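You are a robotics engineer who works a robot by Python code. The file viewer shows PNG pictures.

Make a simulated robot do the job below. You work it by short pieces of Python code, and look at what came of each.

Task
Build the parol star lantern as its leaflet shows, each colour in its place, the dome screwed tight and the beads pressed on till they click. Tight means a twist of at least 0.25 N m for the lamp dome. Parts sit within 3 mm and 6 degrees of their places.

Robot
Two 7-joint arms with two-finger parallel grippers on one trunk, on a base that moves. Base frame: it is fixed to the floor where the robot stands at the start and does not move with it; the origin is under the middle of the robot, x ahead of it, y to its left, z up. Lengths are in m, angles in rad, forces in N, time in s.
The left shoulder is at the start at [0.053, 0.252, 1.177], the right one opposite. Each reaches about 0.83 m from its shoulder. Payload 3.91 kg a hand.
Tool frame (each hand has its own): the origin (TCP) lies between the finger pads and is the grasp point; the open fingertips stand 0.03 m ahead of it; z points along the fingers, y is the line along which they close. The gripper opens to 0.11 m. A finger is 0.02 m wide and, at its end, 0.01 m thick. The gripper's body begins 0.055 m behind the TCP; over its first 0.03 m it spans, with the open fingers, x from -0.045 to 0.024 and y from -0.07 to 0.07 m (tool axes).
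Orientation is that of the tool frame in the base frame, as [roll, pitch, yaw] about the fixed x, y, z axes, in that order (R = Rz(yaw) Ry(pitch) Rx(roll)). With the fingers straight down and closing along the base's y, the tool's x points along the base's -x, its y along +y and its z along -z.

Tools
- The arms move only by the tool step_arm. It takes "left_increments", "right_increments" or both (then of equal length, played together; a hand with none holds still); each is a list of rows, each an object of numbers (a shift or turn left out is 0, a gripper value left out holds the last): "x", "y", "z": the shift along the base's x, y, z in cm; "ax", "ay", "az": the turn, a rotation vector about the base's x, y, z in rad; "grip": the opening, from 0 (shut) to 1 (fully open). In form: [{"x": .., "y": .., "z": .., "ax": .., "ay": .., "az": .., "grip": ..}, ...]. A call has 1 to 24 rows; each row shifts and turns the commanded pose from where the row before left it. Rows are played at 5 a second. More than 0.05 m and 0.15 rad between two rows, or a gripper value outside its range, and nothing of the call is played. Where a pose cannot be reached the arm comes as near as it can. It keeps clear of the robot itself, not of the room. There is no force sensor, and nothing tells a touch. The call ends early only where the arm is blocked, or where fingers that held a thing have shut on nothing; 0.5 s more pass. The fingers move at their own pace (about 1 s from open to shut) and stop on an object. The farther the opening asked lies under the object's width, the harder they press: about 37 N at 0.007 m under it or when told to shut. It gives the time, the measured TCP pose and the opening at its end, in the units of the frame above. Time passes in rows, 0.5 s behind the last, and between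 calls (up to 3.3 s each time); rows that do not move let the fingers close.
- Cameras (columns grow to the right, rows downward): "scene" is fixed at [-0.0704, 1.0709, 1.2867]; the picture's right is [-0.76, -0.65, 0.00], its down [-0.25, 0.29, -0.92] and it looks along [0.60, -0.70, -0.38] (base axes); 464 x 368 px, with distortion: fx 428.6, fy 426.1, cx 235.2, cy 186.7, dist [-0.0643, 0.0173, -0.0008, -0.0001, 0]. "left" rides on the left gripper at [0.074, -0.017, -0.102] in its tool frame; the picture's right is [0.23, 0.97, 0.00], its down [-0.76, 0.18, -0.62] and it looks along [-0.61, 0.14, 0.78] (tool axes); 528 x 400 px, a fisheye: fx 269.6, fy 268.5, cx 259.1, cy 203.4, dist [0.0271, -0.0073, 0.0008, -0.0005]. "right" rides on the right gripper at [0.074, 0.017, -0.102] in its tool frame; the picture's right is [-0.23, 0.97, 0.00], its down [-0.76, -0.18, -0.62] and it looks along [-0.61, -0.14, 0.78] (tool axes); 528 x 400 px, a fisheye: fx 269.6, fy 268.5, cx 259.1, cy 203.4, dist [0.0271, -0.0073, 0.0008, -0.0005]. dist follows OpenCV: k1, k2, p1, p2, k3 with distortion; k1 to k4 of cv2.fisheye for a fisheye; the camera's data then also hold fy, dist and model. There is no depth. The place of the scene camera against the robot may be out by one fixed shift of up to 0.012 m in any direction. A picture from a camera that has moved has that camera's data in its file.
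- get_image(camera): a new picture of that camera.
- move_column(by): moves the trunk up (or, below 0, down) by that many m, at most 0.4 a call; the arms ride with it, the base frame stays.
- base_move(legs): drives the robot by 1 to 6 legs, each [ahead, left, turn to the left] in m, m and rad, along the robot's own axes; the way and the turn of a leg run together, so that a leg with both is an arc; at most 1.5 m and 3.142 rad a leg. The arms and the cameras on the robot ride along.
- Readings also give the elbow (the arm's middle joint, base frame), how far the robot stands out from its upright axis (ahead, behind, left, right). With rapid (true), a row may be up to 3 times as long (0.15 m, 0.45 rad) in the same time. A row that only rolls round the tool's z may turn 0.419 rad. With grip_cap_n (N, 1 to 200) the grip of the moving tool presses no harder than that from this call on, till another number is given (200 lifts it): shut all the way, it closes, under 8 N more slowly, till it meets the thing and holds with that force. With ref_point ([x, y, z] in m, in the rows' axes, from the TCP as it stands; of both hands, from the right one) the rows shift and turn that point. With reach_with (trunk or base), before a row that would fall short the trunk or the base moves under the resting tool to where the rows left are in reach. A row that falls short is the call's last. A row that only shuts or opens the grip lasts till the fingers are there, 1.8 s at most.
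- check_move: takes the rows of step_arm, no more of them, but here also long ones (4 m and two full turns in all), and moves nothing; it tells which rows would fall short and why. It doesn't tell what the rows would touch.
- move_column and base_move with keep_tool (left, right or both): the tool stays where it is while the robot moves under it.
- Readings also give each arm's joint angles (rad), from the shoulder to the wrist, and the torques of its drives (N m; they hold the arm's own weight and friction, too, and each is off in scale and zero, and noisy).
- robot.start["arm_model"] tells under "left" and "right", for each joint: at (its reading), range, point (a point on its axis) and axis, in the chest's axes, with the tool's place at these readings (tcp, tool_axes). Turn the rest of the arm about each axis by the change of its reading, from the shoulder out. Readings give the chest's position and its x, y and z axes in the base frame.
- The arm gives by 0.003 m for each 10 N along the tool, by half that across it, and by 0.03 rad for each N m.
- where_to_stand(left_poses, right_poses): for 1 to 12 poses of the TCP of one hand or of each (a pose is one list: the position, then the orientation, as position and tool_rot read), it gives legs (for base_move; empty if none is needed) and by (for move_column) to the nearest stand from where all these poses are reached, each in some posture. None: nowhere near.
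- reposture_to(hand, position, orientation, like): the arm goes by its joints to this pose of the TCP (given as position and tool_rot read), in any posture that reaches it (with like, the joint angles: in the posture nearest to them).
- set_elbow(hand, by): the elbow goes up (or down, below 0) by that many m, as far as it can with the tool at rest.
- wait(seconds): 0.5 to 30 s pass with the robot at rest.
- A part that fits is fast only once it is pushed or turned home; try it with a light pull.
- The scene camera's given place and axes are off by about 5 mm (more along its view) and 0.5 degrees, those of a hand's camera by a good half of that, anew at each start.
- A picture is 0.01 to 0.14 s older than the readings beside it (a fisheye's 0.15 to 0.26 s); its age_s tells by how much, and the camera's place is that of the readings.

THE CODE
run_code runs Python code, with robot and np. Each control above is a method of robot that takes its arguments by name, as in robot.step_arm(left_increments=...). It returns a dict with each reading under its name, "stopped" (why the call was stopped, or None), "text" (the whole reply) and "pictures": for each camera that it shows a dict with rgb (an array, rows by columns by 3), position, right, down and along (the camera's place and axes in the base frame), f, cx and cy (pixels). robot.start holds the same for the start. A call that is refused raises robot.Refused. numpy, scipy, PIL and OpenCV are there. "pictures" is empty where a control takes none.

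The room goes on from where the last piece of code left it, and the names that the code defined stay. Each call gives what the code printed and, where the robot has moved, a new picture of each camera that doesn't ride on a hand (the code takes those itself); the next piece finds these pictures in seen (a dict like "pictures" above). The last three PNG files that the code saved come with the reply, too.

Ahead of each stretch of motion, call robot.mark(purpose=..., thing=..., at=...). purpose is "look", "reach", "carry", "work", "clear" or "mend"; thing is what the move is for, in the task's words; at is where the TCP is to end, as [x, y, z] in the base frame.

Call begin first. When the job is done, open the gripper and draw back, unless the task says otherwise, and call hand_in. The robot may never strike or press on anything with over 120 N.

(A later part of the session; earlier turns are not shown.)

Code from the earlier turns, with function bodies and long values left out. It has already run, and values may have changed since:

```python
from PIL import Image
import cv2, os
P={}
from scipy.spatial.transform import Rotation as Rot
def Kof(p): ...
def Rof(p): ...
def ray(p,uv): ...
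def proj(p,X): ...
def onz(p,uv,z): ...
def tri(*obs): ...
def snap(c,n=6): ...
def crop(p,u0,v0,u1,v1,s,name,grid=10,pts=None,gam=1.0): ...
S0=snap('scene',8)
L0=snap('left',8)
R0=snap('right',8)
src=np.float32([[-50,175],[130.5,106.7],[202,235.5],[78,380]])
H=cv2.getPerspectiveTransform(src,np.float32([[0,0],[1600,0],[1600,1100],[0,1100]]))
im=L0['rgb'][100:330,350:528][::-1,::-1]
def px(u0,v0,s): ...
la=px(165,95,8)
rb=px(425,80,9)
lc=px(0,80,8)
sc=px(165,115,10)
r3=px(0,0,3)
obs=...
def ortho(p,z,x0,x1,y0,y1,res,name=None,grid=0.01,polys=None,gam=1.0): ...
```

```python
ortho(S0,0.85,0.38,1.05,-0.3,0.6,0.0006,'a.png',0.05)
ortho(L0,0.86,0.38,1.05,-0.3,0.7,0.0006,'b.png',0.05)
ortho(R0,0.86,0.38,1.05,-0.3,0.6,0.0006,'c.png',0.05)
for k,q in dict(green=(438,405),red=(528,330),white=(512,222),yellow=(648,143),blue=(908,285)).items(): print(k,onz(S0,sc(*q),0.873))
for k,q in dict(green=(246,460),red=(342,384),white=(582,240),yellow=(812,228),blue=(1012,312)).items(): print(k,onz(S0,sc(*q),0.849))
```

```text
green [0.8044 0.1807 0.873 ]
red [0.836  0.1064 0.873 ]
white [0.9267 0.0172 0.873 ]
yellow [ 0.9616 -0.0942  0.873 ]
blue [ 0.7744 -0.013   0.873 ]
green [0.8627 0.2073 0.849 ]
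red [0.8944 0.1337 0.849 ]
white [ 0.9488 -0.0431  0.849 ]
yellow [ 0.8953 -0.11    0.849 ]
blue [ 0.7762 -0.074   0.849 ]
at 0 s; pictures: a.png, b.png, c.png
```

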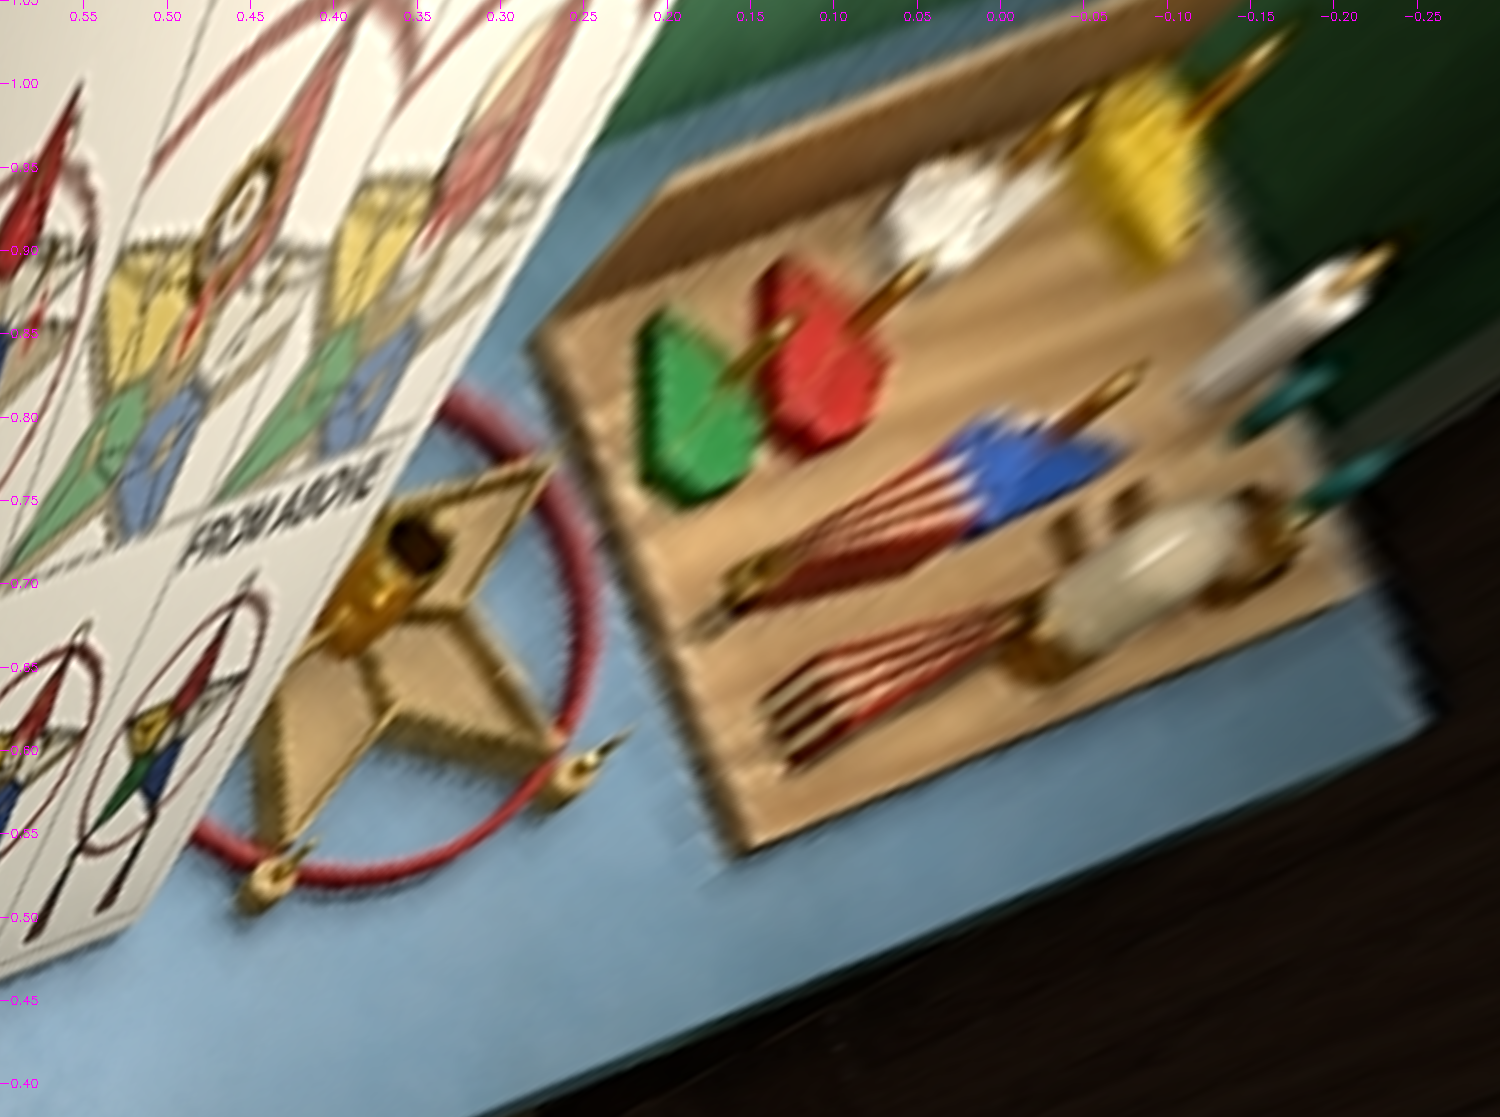

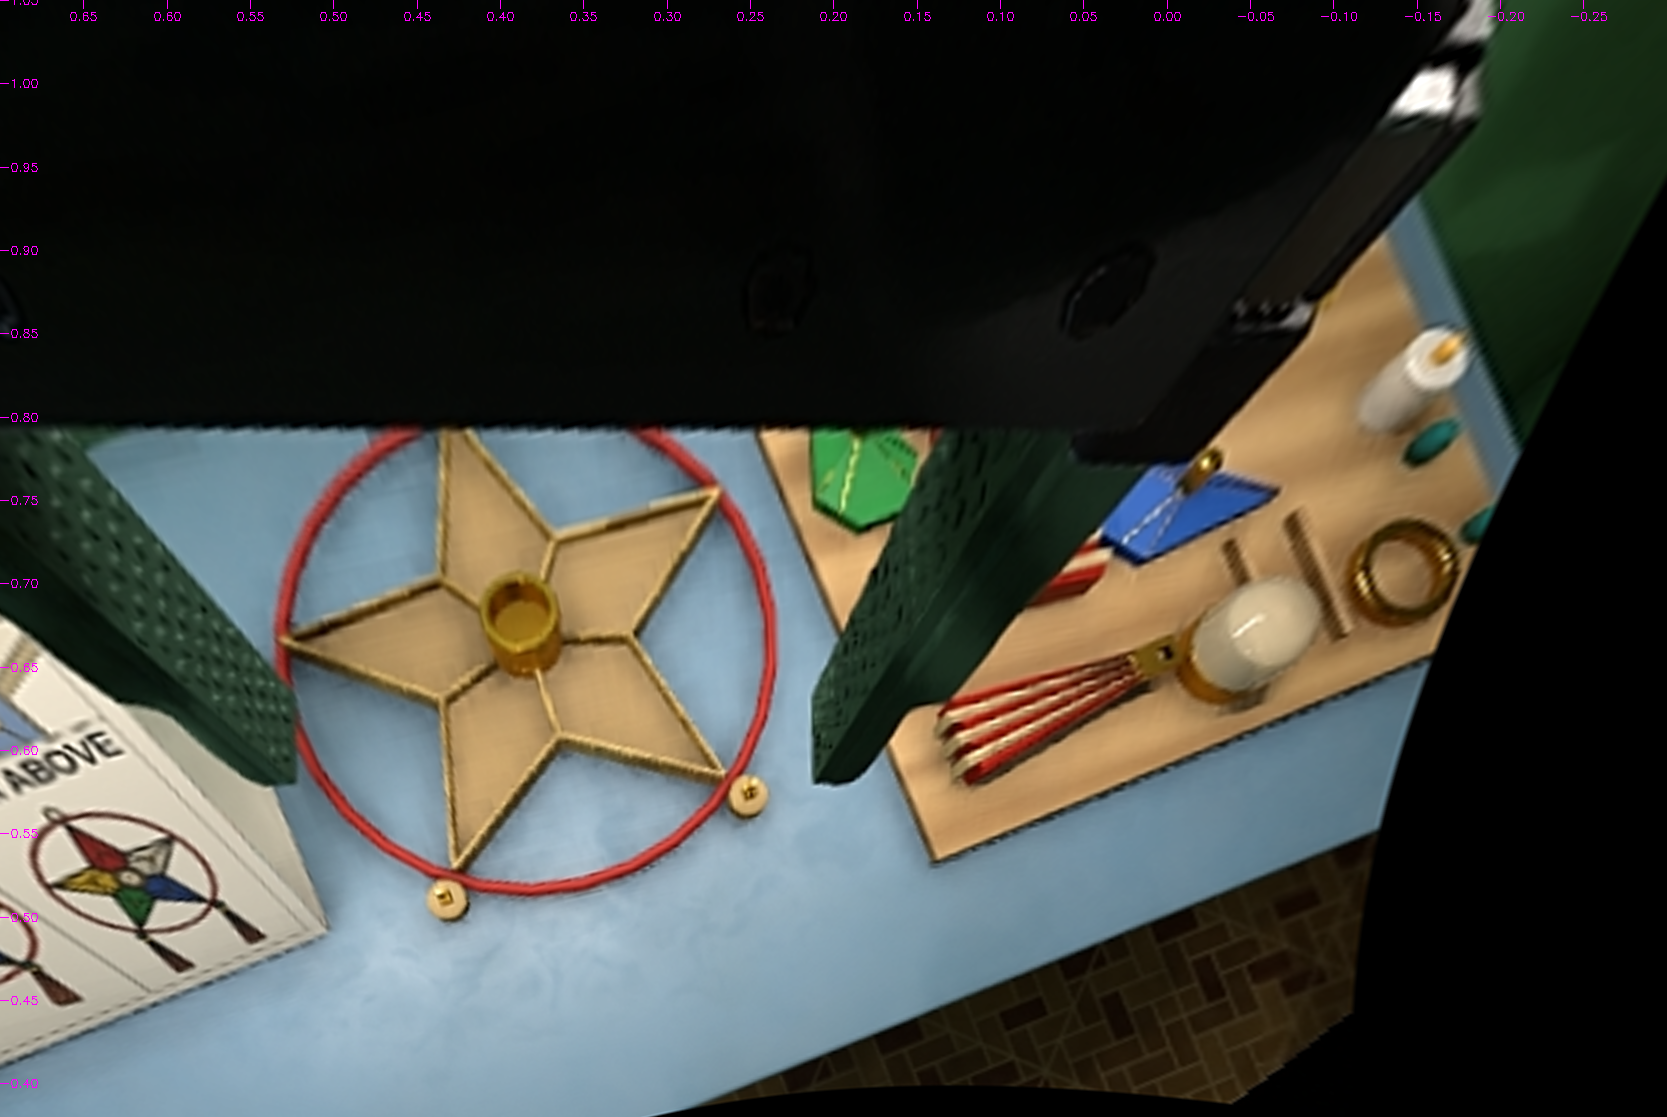

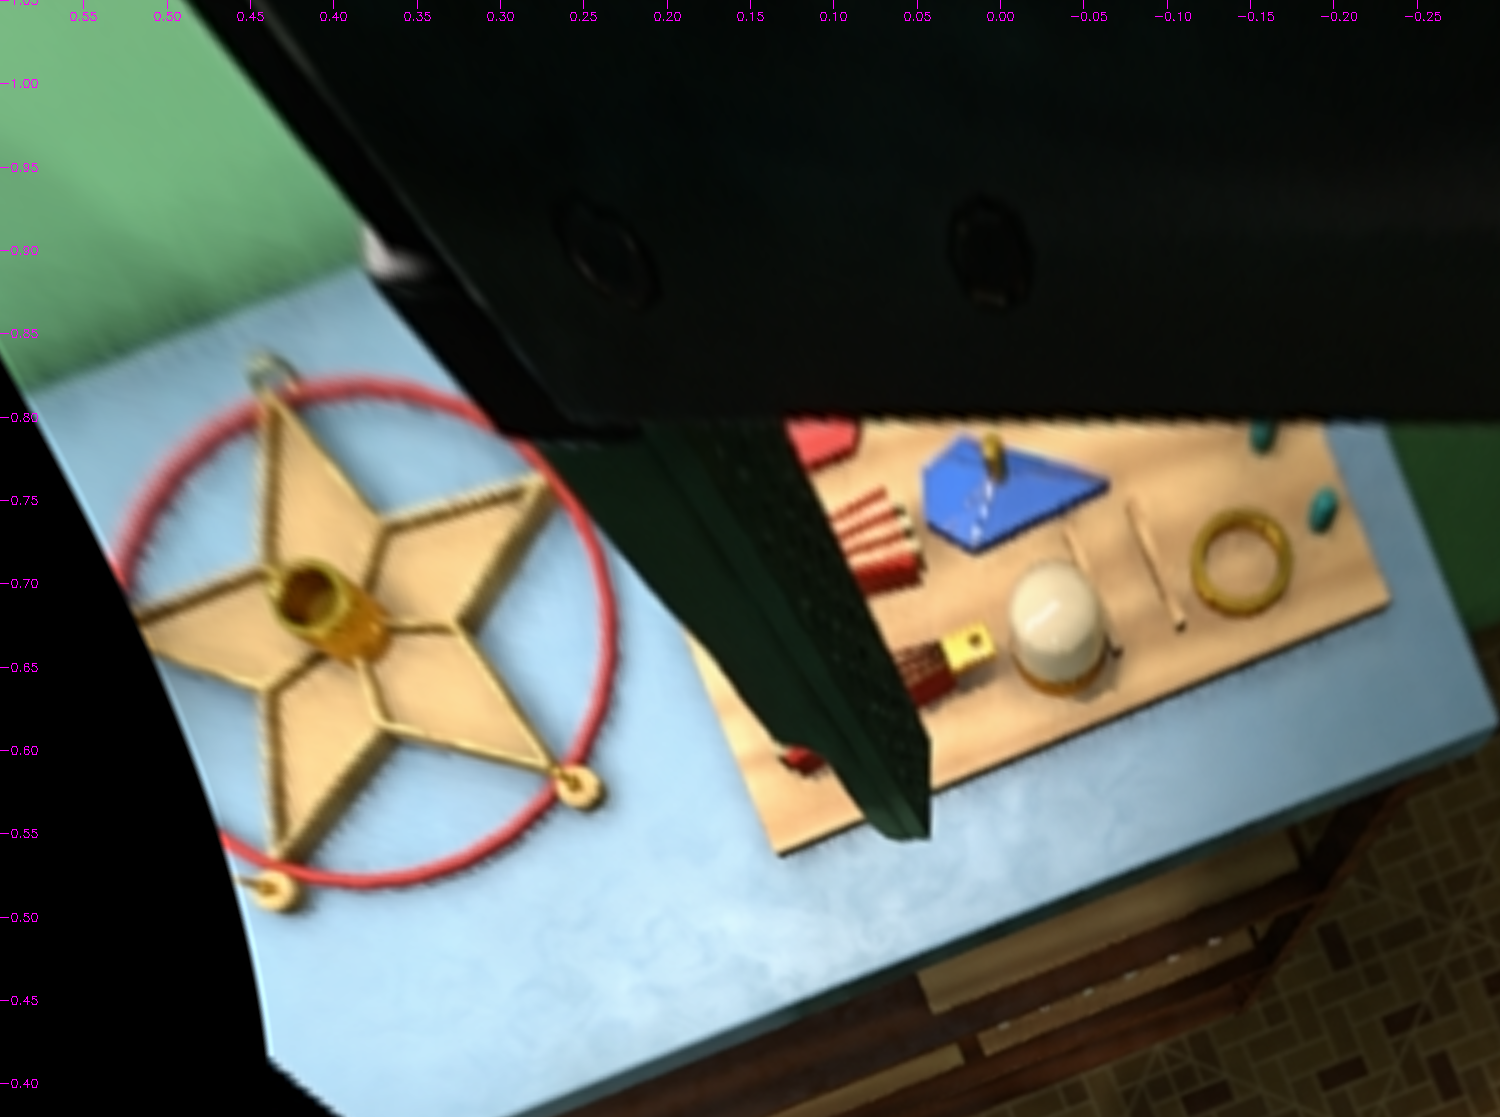

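```python
crop(S0,0,0,464,130,3,'a.png',20,gam=0.5)
crop(S0,264,168,464,368,5,'b.png',20,gam=0.5)
def pose(x,y,z,yaw): # yaw=0: camera toward -x
    return [x,y,z,np.pi,0,((np.pi+np.radians(yaw))+np.pi)%(2*np.pi)-np.pi]
hub=np.array([0.668,0.384])
def kn(a,r=0.065): return hub+r*np.array([np.cos(np.radians(a)),np.sin(np.radians(a))])
poses=[pose(.935,-.08,.90,60),pose(.935,-.08,.98,60),pose(.90,.03,.90,10),pose(.785,.187,.90,-40),pose(*kn(19),.90,20),pose(*kn(19),.98,20),pose(*kn(91),.90,-43),pose(*kn(91),.98,-43),pose(*kn(163),.90,99),pose(.737,-.193,.89,20),pose(.51,.43,.9,20),pose(.45,.41,.89,20)]
r=robot.where_to_stand(right_poses=poses); print(r['text'])
```

```text
legs: [[0.15, 0.075, 0.0], [0.0, 0.0, 1.047]]
by: -0.1
at 0 s; pictures: scene, a.png, b.png
```

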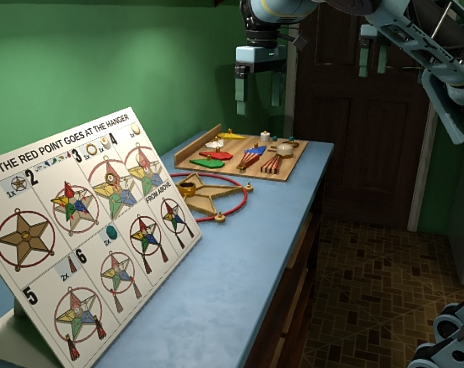

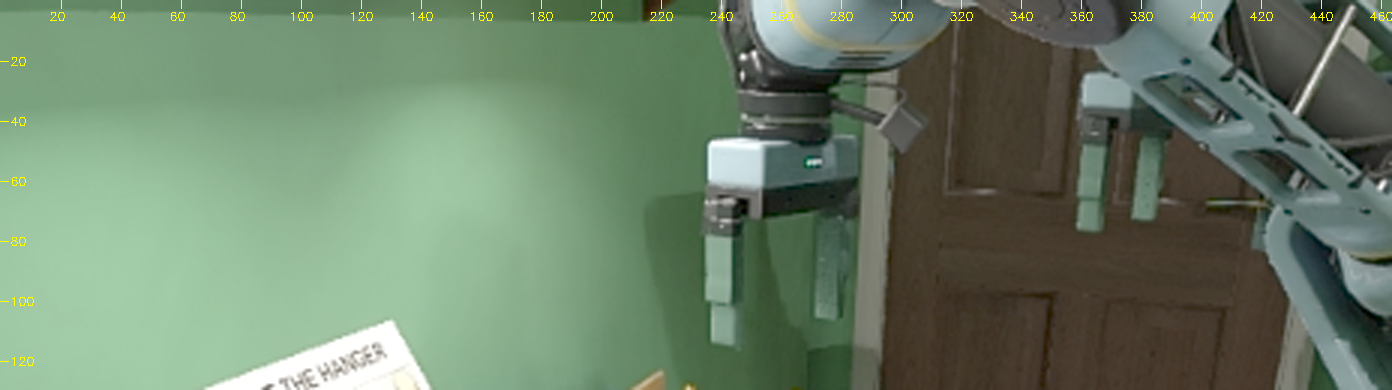

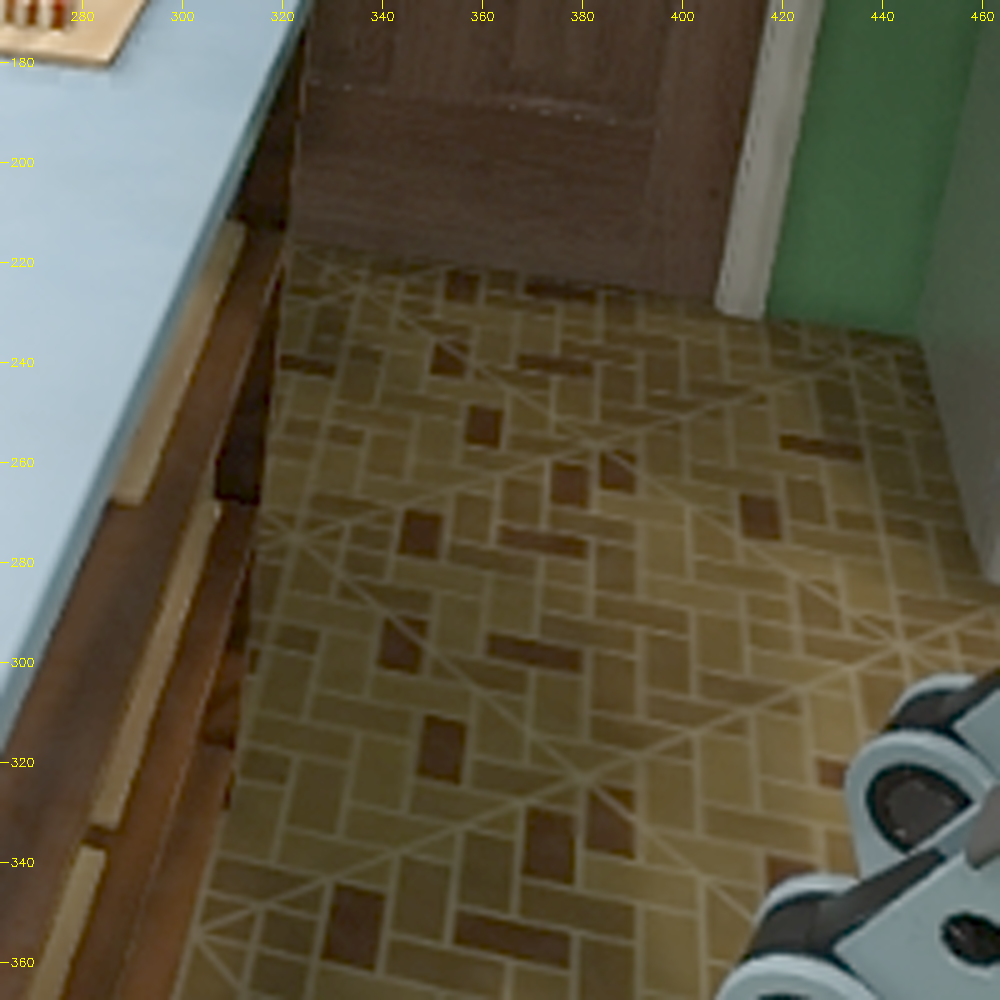

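```python
a=ortho(R0,0.0,-0.1,0.9,-0.6,0.6,0.0016,None,0.1,gam=0.6)
b=ortho(L0,0.0,-0.1,0.9,-0.6,0.6,0.0016,None,0.1,gam=0.5)
Image.fromarray(np.hstack([a,b])).save('a.png')
print(onz(R0,r3(695,275),0))
for pl in [poses[:1],poses[2:3],poses[3:4],poses[4:9],poses[:10]]:
    print(robot.where_to_stand(right_poses=pl)['text'])
AM=robot.start['arm_model']
def fk(side,q,chestp,chestR):
    m=AM[side]; R=np.eye(3); t=np.zeros(3); pts=[]
    for i in range(7):
        a=np.array(m['axis'][i]); a/=np.linalg.norm(a); p=np.array(m['point'][i]); pts.append(R@p+t)
        Ri=Rot.from_rotvec(a*(q[i]-m['at'][i])).as_matrix(); t=t+R@(p-Ri@p); R=R@Ri
    tcp=R@np.array(m['tcp'])+t; Rt=R@np.array(m['tool_axes']).T
    return chestp+chestR@tcp, chestR@Rt, chestp+np.array(pts)@chestR.T
st=robot.start
cp=np.array(st['chest position']); cR=np.array(st['chest axes']).T
print(fk('right',st['right_joint angles'],cp,cR))
for q4 in [0.035,0.3,0.6,0.9,1.2,1.8,2.5]:
    q=list(st['right_joint angles']); q[3]=q4; _,_,pts=fk('right',q,cp,cR); print(q4,np.linalg.norm(pts[5]-pts[1]))
print(tri((S0,(130.5,106.7)),(L0,r3(1290,975))), tri((S0,(202,235.5)),(L0,r3(1095,345))))
```

```text
[ 0.6417 -0.2795  0.    ]
legs: [[0.225, -0.075, 0.0], [0.0, 0.0, 1.047]]
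by: 0.0
legs: [[0.15, 0.075, 0.0], [0.0, 0.0, 1.047]]
by: 0.0
legs: [[0.075, 0.075, 0.0], [0.0, 0.0, 1.047]]
by: 0.0
legs: [[0.075, 0.15, 0.0], [0.0, 0.0, 1.047]]
by: -0.1
legs: [[0.15, 0.075, 0.0], [0.0, 0.0, 1.047]]
by: -0.1
(array([ 0.4223, -0.0956,  1.1648]), array([[-1.0001, -0.0012, -0.0013],
       [-0.0012,  1.    , -0.0007],
       [ 0.0013, -0.0007, -1.0001]]), array([[ 0.0538, -0.1825,  1.1767],
       [ 0.0538, -0.2525,  1.1767],
       [ 0.1442, -0.294 ,  1.185 ],
       [ 0.3652, -0.3663,  1.2182],
       [ 0.4031, -0.2835,  1.2659],
       [ 0.4225, -0.0956,  1.3548],
       [ 0.4225, -0.0956,  1.2997]]))
0.035 0.640968120128469
0.3 0.6418085105590586
0.6 0.6292094147892882
0.9 0.6025026388828293
1.2 0.5622914580595489
1.8 0.44528413604692546
2.5 0.25987493467703077
(array([0.6231, 0.5788, 1.1147]), [2.7, 2.7]) (array([0.4986, 0.5134, 0.8421]), [2.9, 2.9])
at 0 s; pictures: scene, a.png
```

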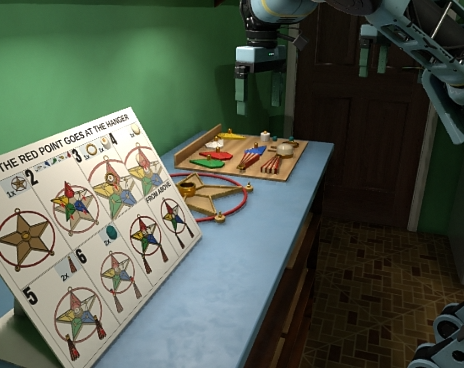

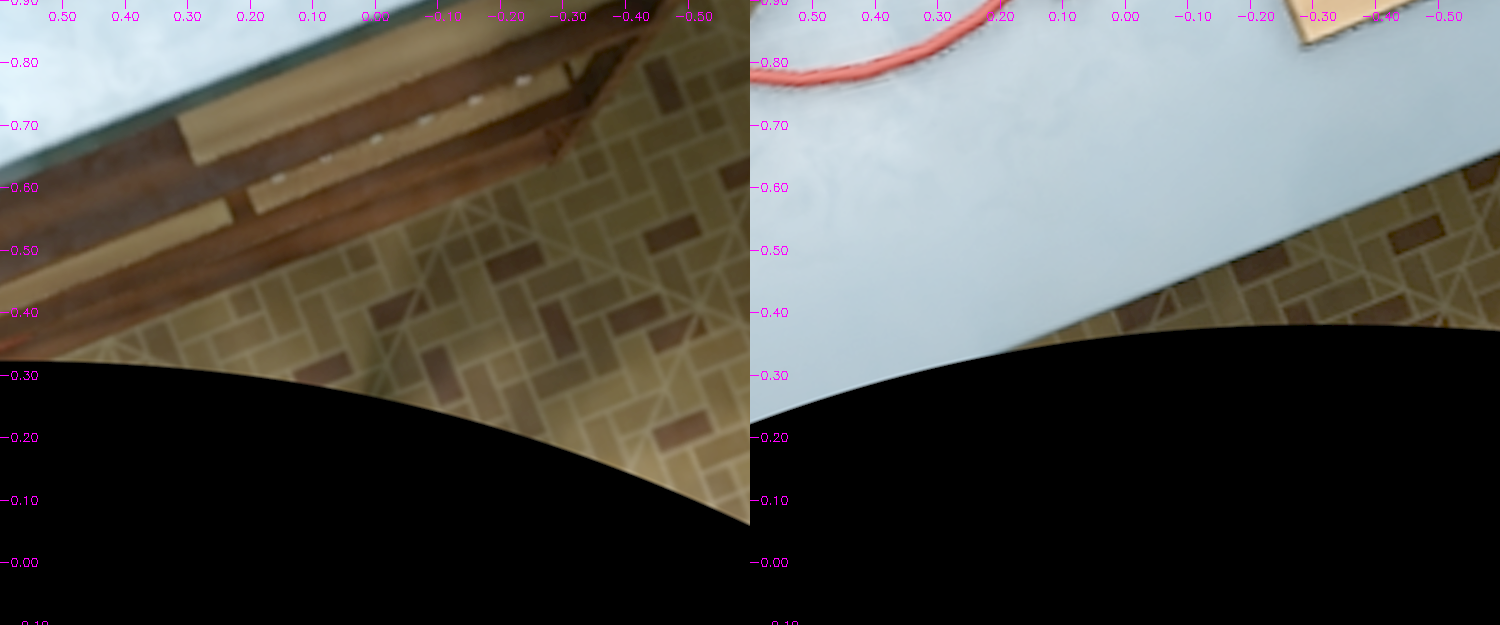

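```python
def show(r,sides=('right',)):
    print('t',r['time_s'],'stopped',r['stopped'])
    for s in sides: print(s,np.array(r[s+'_position']),np.array(r[s+'_tool_rot']),'gap',r[s+'_finger_gap'],'\n  q',r[s+'_joint angles'],'tau',r[s+'_joint torques'],'elbow',r[s+'_elbow'])
robot.mark(purpose='reach',thing='white point',at=[0.48,0.33,1.086])
r=robot.move_column(by=-0.08); print(r['text'])
R1=snap('right',3); L1=snap('left',3)
if not r['stopped']:
    r=robot.base_move(legs=[[0.156,0.023,0.838]]); print(r['text'])
R2=snap('right',3); L2=snap('left',3)
crop(R2,0,0,528,400,2,'a.png',50); 
print({k:v for k,v in R2.items() if k!='rgb'})
```

```text
time_s: 1.5
left_position: [0.4793, 0.3394, 1.0474]
left_tool_rot: [-3.14, 0.003, 3.141]
left_finger_gap: 0.1102
left_joint angles: [-0.017, 2.29, 0.62, 1.82, 2.143, -1.377, 0.602]
left_joint torques: [11.17, 4.92, 6.27, -2.36, -0.29, 0.13, 0.18]
left_elbow: [0.214, 0.4906, 1.2776]
right_position: [0.4207, -0.0955, 1.0855]
right_tool_rot: [-3.141, 0.001, 3.14]
right_finger_gap: 0.1101
right_joint angles: [2.203, 0.436, -1.11, 1.888, -1.306, 2.012, -1.606]
right_joint torques: [15.37, 0.51, 8.21, -0.56, 0.14, -0.29, -0.12]
right_elbow: [0.3822, -0.3698, 1.1378]
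trunk travel left (down, up): [-0.357, 0.158]
robot x, y, heading: [-0.0017, -0.0013, 0.0]
stands out: [0.531, 0.305, 0.572, 0.439]
chest position: [0.0538, -0.0002, 1.1029]
chest axes: [[0.8634, 0.0001, -0.5045], [0.0, 1.0, 0.0001], [0.5045, -0.0001, 0.8634]]
time_s: 4.0
left_position: [0.2048, 0.6675, 1.0447]
left_tool_rot: [-3.14, 0.001, -2.309]
left_finger_gap: 0.1102
left_joint angles: [-0.019, 2.29, 0.618, 1.82, 2.143, -1.377, 0.602]
left_joint torques: [11.58, 5.09, 6.67, -2.28, -0.2, -0.06, 0.21]
left_elbow: [-0.0858, 0.569, 1.2776]
right_position: [0.4869, 0.3315, 1.086]
right_tool_rot: [-3.139, -0.002, -2.31]
right_finger_gap: 0.1101
right_joint angles: [2.201, 0.436, -1.112, 1.888, -1.306, 2.012, -1.607]
right_joint torques: [15.63, 0.32, 8.54, -0.46, 0.21, -0.17, -0.09]
right_elbow: [0.6627, 0.1179, 1.1365]
trunk travel left (down, up): [-0.357, 0.158]
robot x, y, heading: [0.1306, 0.0836, 0.835]
stands out: [0.532, 0.304, 0.573, 0.439]
chest position: [0.1694, 0.1242, 1.1019]
chest axes: [[0.5811, 0.6378, -0.5055], [-0.7393, 0.6734, -0.0003], [0.3402, 0.3739, 0.8629]]
{'position': array([0.4262, 0.2892, 1.1875]), 'right': array([-0.5657,  0.8246, -0.0007]), 'down': array([0.6451, 0.443 , 0.6226]), 'along': array([ 0.5136,  0.3517, -0.7825]), 'f': 269.6, 'cx': 259.1, 'cy': 203.4, 'fy': 268.5, 'dist': array([ 0.0271, -0.0073,  0.0008, -0.0005]), 'model': 'fisheye', 'age_s': 0.224}
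at 4 s; pictures: scene, a.png
```

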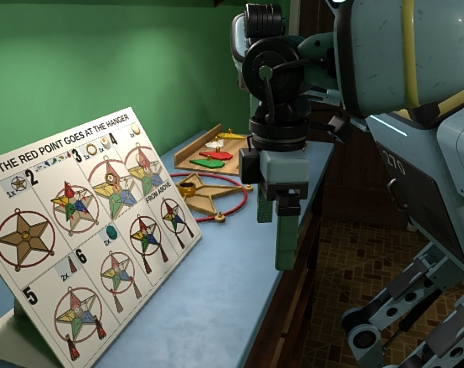

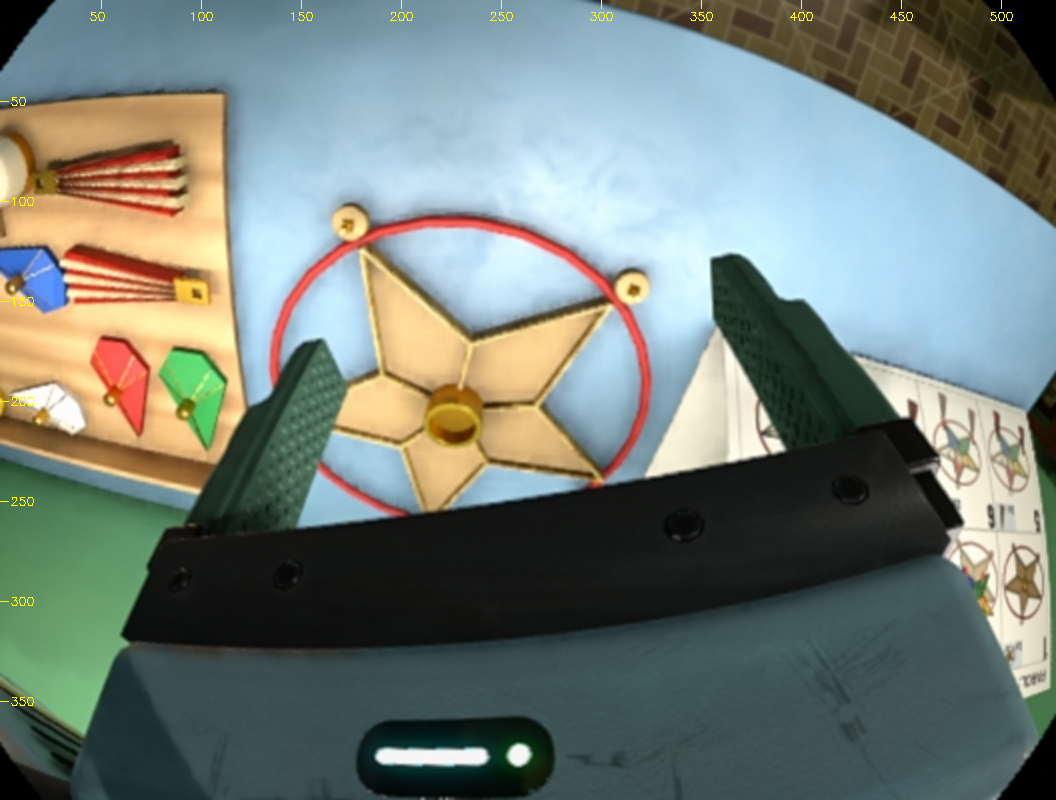

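```python
def orth(M):
    u,s,vt=np.linalg.svd(M); return u@vt
MR={'right':orth(np.array([[-0.2286,0.9735,0],[-0.7613,-0.1788,-0.6232],[-0.6067,-0.1424,0.7821]]).T),
    'left':orth(np.array([[0.2286,0.9735,0],[-0.7613,0.1788,-0.6232],[-0.6067,0.1424,0.7821]]).T)}
MT={'right':np.array([0.074,0.0173,-0.1024]),'left':np.array([0.074,-0.0173,-0.1024])}
def toolof(p,side):
    Rt=orth(Rof(p))@MR[side].T; return p['position']-Rt@MT[side],Rt
RD=np.diag([-1.,1,-1])
def Ryaw(deg): return Rot.from_euler('z',deg,degrees=True).as_matrix()@RD
def yawof(Rt): 
    return Rot.from_matrix(Rt@RD).as_euler('xyz',degrees=True)
for p,s in [(R0,'right'),(R1,'right'),(R2,'right'),(L0,'left'),(L1,'left'),(L2,'left')]:
    p['side']=s; t,Rt=toolof(p,s); print(s,t,yawof(Rt))
def now(side): return toolof(robot.get_image(camera=side)['pictures'][side],side)
crop(R2,0,30,135,250,6,'a.png')
crop(R2,125,90,335,265,7,'b.png')
```

```text
right [ 0.423  -0.0941  1.1669] [ 0.057  -0.0053  0.0335]
right [ 0.4225 -0.0954  1.0873] [-0.0506 -0.0132  0.0218]
right [0.4888 0.3321 1.085 ] [-0.0288  0.0543 47.6643]
left [0.4802 0.3397 1.1254] [0.0515 0.0086 0.0284]
left [0.4809 0.3383 1.0469] [-0.0522 -0.3071 -0.1184]
left [0.206  0.6679 1.0444] [-0.1047 -0.1513 47.5491]
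at 4 s; pictures: a.png, b.png
```

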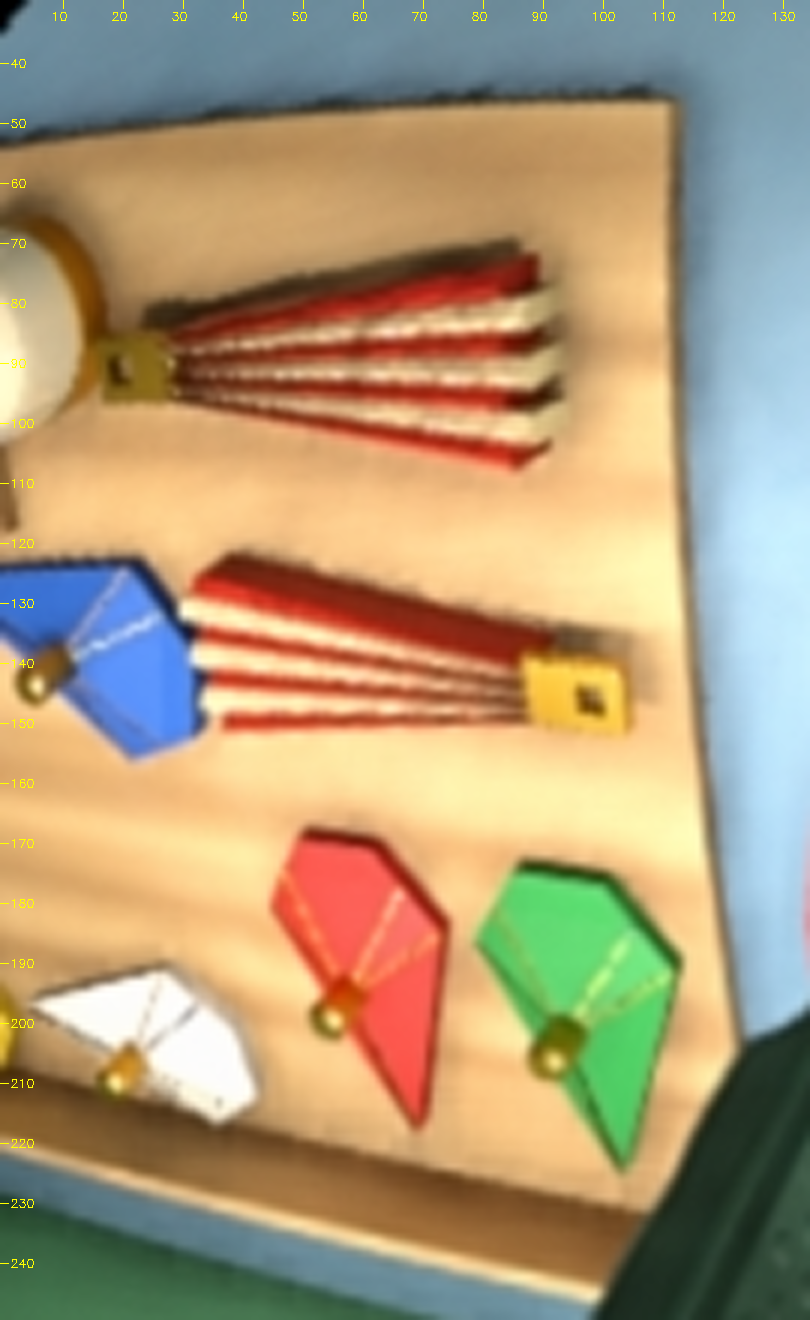

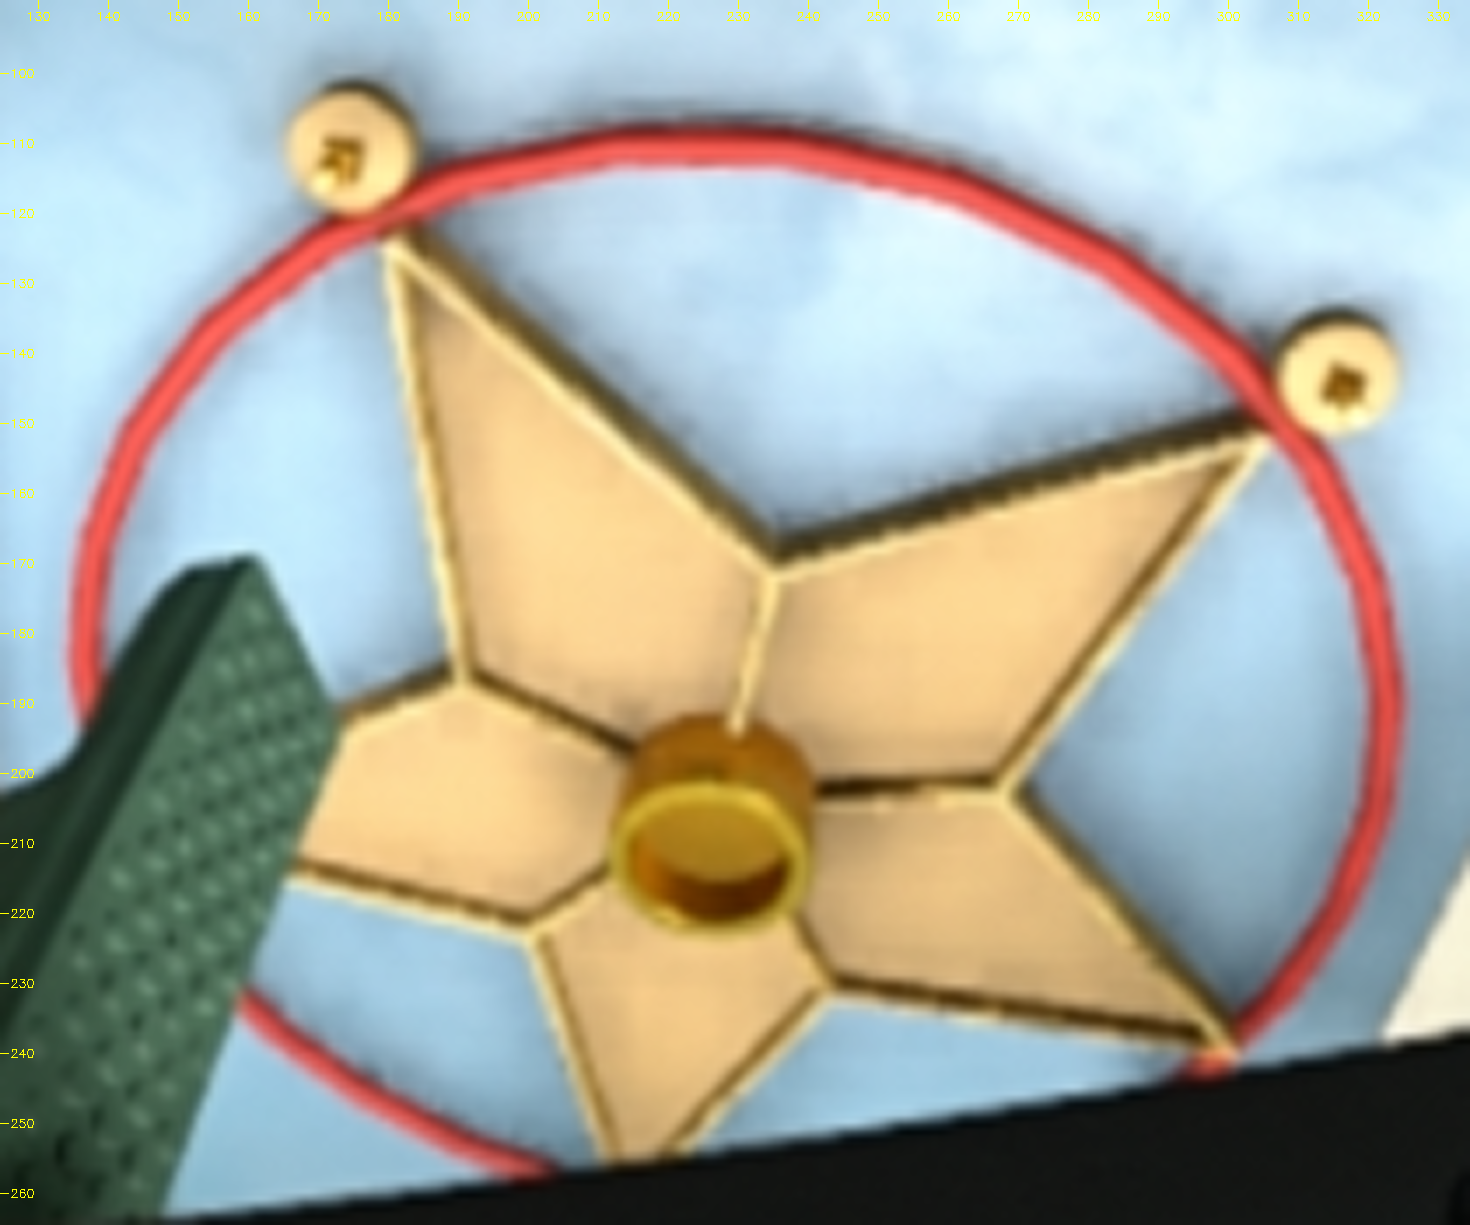

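```python
CMD={'right':[np.array([0.488,0.332,1.0855]),Ryaw(47.66)],'left':[np.array([0.2054,0.6677,1.0446]),Ryaw(47.65)]}
GRIP={'right':1.0,'left':1.0}
LOG=[]
def mkrows(side,wps,grip=None,v=0.04,w=0.12,nmin=2,ease=True,gspan=(0,1),smooth=True):
    # wps: list of (pos,R); rounded polyline, eased ends
    P_=[CMD[side][0]]+[np.array(a,float) for a,b in wps]; Rs=[CMD[side][1]]+[b for a,b in wps]
    rv=[Rot.from_matrix(Rs[i+1]@Rs[i].T).as_rotvec() for i in range(len(wps))]
    T=np.array([max(np.linalg.norm(P_[i+1]-P_[i])/v,np.linalg.norm(rv[i])/w,1e-6) for i in range(len(wps))]); C=np.r_[0,np.cumsum(T)]
    n=max(nmin,int(np.ceil(C[-1]+(1.0 if ease else 0))))
    wt=np.ones(n)
    if ease and n>2: wt[0]=wt[-1]=0.5
    ss=np.cumsum(wt)/wt.sum()*C[-1]
    ps=[P_[0]];rs=[Rs[0]]
    for s in ss:
        i=min(np.searchsorted(C,s,side='right')-1,len(T)-1); f=(s-C[i])/T[i]
        ps.append(P_[i]+f*(P_[i+1]-P_[i])); rs.append(Rot.from_rotvec(rv[i]*f).as_matrix()@Rs[i])
    rows=[]
    for k in range(n):
        d=(ps[k+1]-ps[k])*100; a=Rot.from_matrix(rs[k+1]@rs[k].T).as_rotvec()
        row=dict(x=float(d[0]),y=float(d[1]),z=float(d[2]),ax=float(a[0]),ay=float(a[1]),az=float(a[2]))
        if grip is not None:
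            f=np.clip(((k+1)/n-gspan[0])/(gspan[1]-gspan[0]),0,1); row['grip']=float(GRIP[side]+(grip-GRIP[side])*f)
        rows.append(row)
    return rows
def apply(side,rows):
    for r_ in rows:
        CMD[side][0]=CMD[side][0]+np.array([r_.get(k,0) for k in 'xyz'])/100
        CMD[side][1]=Rot.from_rotvec([r_.get(k,0) for k in ('ax','ay','az')]).as_matrix()@CMD[side][1]
        if 'grip' in r_: GRIP[side]=r_['grip']
def play(right=None,left=None,**kw):
    n=max(len(right or []),len(left or []))
    z=lambda rows:rows+[{'x':0.0}]*(n-len(rows))
    for i in range(0,n,24):
        a={}
        if right: a['right_increments']=z(right)[i:i+24]
        if left: a['left_increments']=z(left)[i:i+24]
        r=robot.step_arm(**a,**kw)
        for s in ('right','left'):
            if s+'_increments' in a: apply(s,a[s+'_increments'])
        if r['stopped']: print('STOPPED',r['text']); break
    LOG.append(({k:v for k,v in r.items() if k!='pictures'},{s:(CMD[s][0].copy(),CMD[s][1].copy()) for s in CMD}))
    for s,rows in (('right',right),('left',left)):
        if rows:
            Rm=Rot.from_euler('xyz',r[s+'_tool_rot']).as_matrix()
            print(f"t={r['time_s']} {s} cmd",CMD[s][0],yawof(CMD[s][1]).round(1),'err mm',((np.array(r[s+'_position'])-CMD[s][0])*1000).round(1),'deg',np.degrees(Rot.from_matrix(Rm@CMD[s][1].T).as_rotvec()).round(2),'gap',r[s+'_finger_gap'])
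            print('   q',r[s+'_joint angles'],'tau',r[s+'_joint torques'],'elbow',r[s+'_elbow'],'chest z',r['chest position'][2])
    return r
def go(pos,yaw,side='right',via=(),grip=None,kw={},**k):
    R_=lambda y:Ryaw(y) if np.isscalar(y) else y
    rows=mkrows(side,[(a,R_(b)) for a,b in via]+[(pos,R_(yaw))],grip,**k)
    return play(**{side:rows},**kw)
V={'R0':R0,'R1':R1,'R2':R2,'L0':L0,'L1':L1}
def look(name,side='right',n=3):
    p=snap(side,n); p['side']=side; p['cmd']=(CMD[side][0].copy(),CMD[side][1].copy()); p['read']=LOG[-1][0]; V[name]=p
    t,Rt=toolof(p,side); print(name,'cam-cmd mm',((t-CMD[side][0])*1000).round(1),'deg',np.degrees(Rot.from_matrix(Rt@CMD[side][1].T).as_rotvec()).round(2)); return p
rows=mkrows('right',[((0.66,0.21,1.0),Ryaw(36)),((0.885,0.03,0.965),Ryaw(20))],0.35)
print(len(rows)); print(robot.check_move(right_increments=rows)['text'])
robot.mark(purpose='reach',thing='white point',at=[0.90,0.03,0.905])
r=go((0.66,0.21,1.0),36,grip=0.35)
print(r['text']); print(r['pictures'].keys())
p=look('R3'); crop(p,0,0,528,300,3,'a.png',50)
```

```text
14
every row is in reach
t=5.9 right cmd [0.66 0.21 1.  ] [ 0.  0. 36.] err mm [-2.8 -1.8 -1.3] deg [-0.13 -0.17 -0.04] gap 0.0384
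   q [2.264, 1.087, -1.464, 2.026, -1.391, 1.766, -1.977] tau [13.21, -1.63, 8.7, -0.21, 0.17, -0.09, -0.05] elbow [0.6922, -0.0927, 1.1251] chest z 1.1028
time_s: 5.9
left_position: [0.2046, 0.665, 1.0443]
left_tool_rot: [-3.141, 0.002, -2.31]
left_finger_gap: 0.1102
left_joint angles: [-0.019, 2.293, 0.614, 1.82, 2.145, -1.374, 0.6]
left_joint torques: [11.61, 4.97, 6.6, -2.28, -0.24, 0.01, 0.23]
left_elbow: [-0.0861, 0.5735, 1.2785]
right_position: [0.6572, 0.2082, 0.9987]
right_tool_rot: [-3.138, 0.001, -2.514]
right_finger_gap: 0.0384
right_joint angles: [2.264, 1.087, -1.464, 2.026, -1.391, 1.766, -1.977]
right_joint torques: [13.21, -1.63, 8.7, -0.21, 0.17, -0.09, -0.05]
right_elbow: [0.6922, -0.0927, 1.1251]
right joints allow a turn about the tool's z of: [4.887, -1.047]
trunk travel left (down, up): [-0.357, 0.158]
robot x, y, heading: [0.1305, 0.0835, 0.834]
stands out: [0.531, 0.305, 0.572, 0.602]
chest position: [0.1705, 0.1236, 1.1028]
chest axes: [[0.5819, 0.6381, -0.5042], [-0.739, 0.6738, -0.0001], [0.3396, 0.3726, 0.8636]]
dict_keys([])
R3 cam-cmd mm [-1.2 -2.   0.1] deg [-0.16 -0.12  0.11]
at 6 s; pictures: scene, a.png
```

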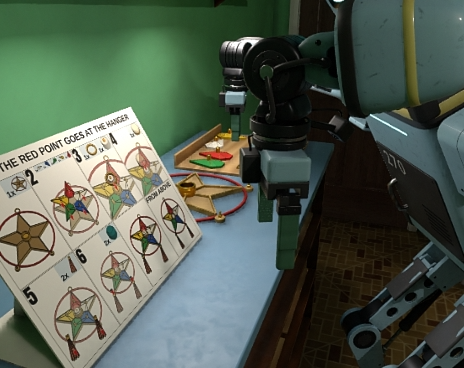

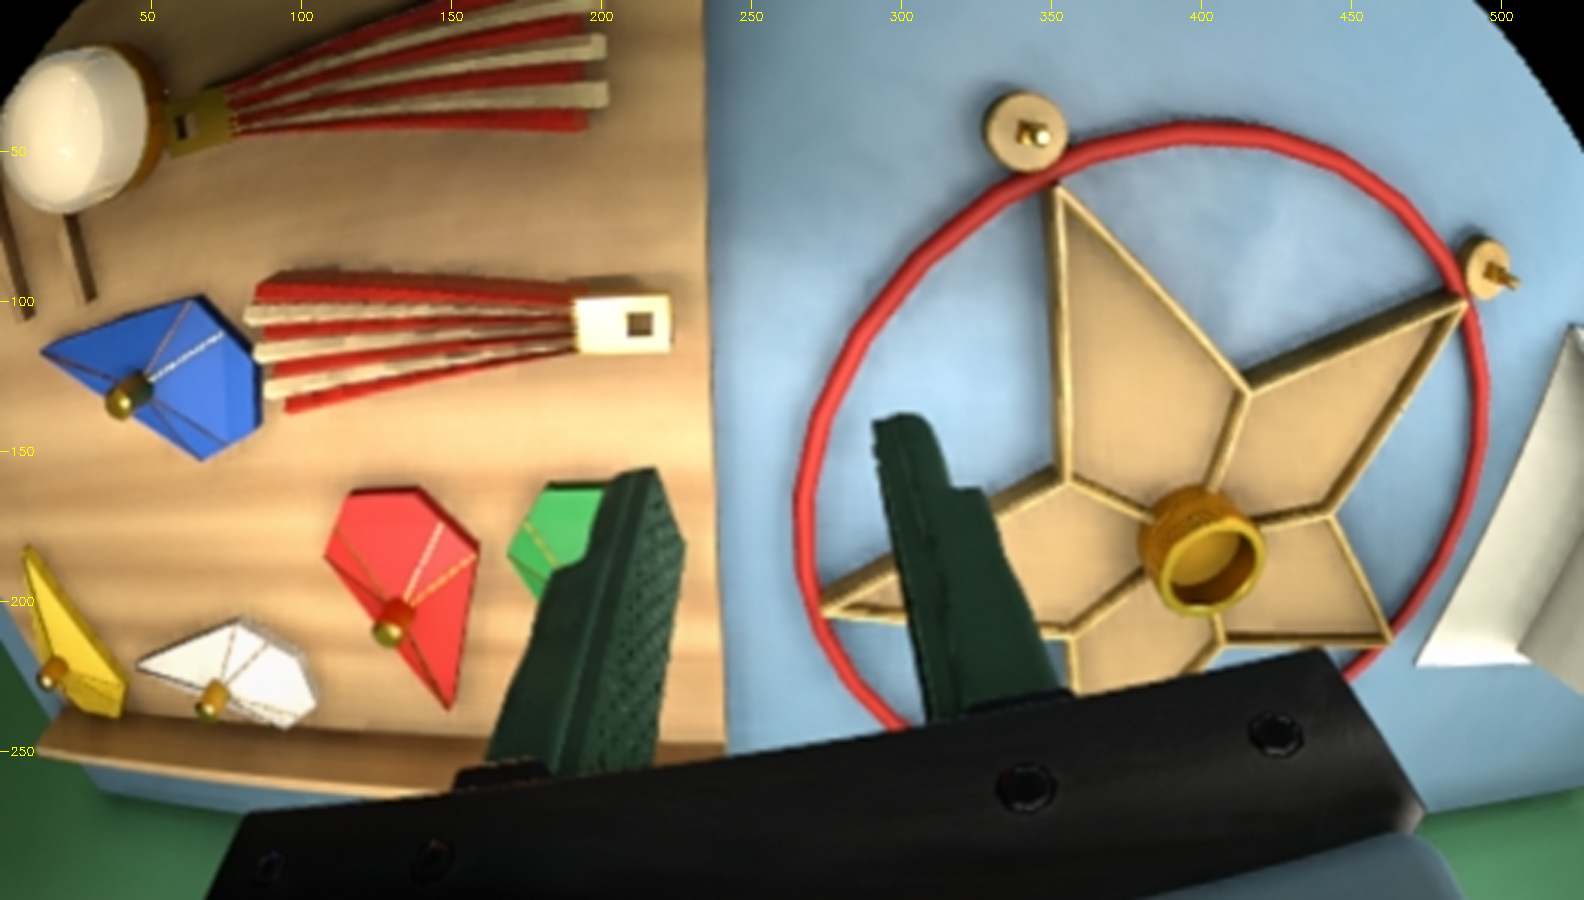

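```python
a2=px(0,30,6); b2=px(125,90,7); R3=V['R3']
for k,o in {'white':[(R2,a2(117,1080)),(R3,r3(209,709))],'red':[(R2,a2(332,1017)),(R3,r3(389,630))],'blue':[(R2,a2(36,684)),(R3,r3(122,402)),(R0,r3(1021,690))],
 'bluetip':[(R3,r3(41,352)),(R0,r3(926,689))],'redtip':[(R2,a2(420,1130)),(R3,r3(451,710))],'whitetip':[(R2,a2(30,1002)),(R3,r3(136,666))],
 'postB':[(R0,rb(283,457)),(R2,b2(350,153)),(R3,r3(1028,132))],'postG':[(R0,rb(873,152)),(R2,b2(1340,378)),(R3,r3(1490,270))],
 'inBG':[(R0,rb(630,552)),(R2,b2(772,573)),(R3,r3(1250,397))],'hub':[(R0,rb(674,794)),(R2,b2(708,861)),(R3,r3(1211,564))]}.items(): print(k,*tri(*o))
print(onz(R3,r3(209,709),0.885))
```

```text
white [ 1.0796 -0.054   0.7716] [6.5, 6.5]
red [0.8659 0.1029 0.8418] [5.7, 5.7]
blue [ 0.7552 -0.      0.8835] [8.0, 7.1, 1.6]
bluetip [ 0.7528 -0.0655  0.8679] [1.1, 1.1]
redtip [0.9424 0.1317 0.8106] [3.7, 3.7]
whitetip [0.8804 0.0014 0.8951] [8.1, 8.1]
postB [0.5783 0.256  0.8561] [2.1, 4.3, 5.2]
postG [0.5133 0.4392 0.8578] [3.0, 2.7, 3.1]
inBG [0.6142 0.3736 0.8572] [2.3, 1.8, 2.8]
hub [0.6761 0.396  0.8725] [3.1, 2.3, 4.5]
[0.9065 0.0238 0.885 ]
at 6 s; pictures: none, as the robot has not moved
```

```python
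p=look('R3b'); print(np.abs(p['rgb'].astype(int)-R3['rgb']).mean(), p['position'],R3['position'])
print(robot.get_image(camera='right').keys())
d=np.clip(128+3*(p['rgb'].astype(int)-R3['rgb']),0,255).astype(np.uint8); Image.fromarray(d).save('a.png')
print(proj(R3,R3['position']+ray(R3,(10,200))[0]))
a=ortho(R2,0.852,0.48,1.0,-0.15,0.56,0.0008,None,0.05);b=ortho(p,0.852,0.48,1.0,-0.15,0.56,0.0008,None,0.05)
Image.fromarray(np.hstack([a,b])).save('b.png')
```

```text
R3b cam-cmd mm [-1.2 -2.   0.1] deg [-0.16 -0.12  0.11]
2.7500868055555556 [0.5886 0.1786 1.1024] [0.5886 0.1786 1.1024]
dict_keys(['stopped', 'text', 'taken', 'pictures'])
[  9.9965 200.0295]
at 6 s; pictures: a.png, b.png
```

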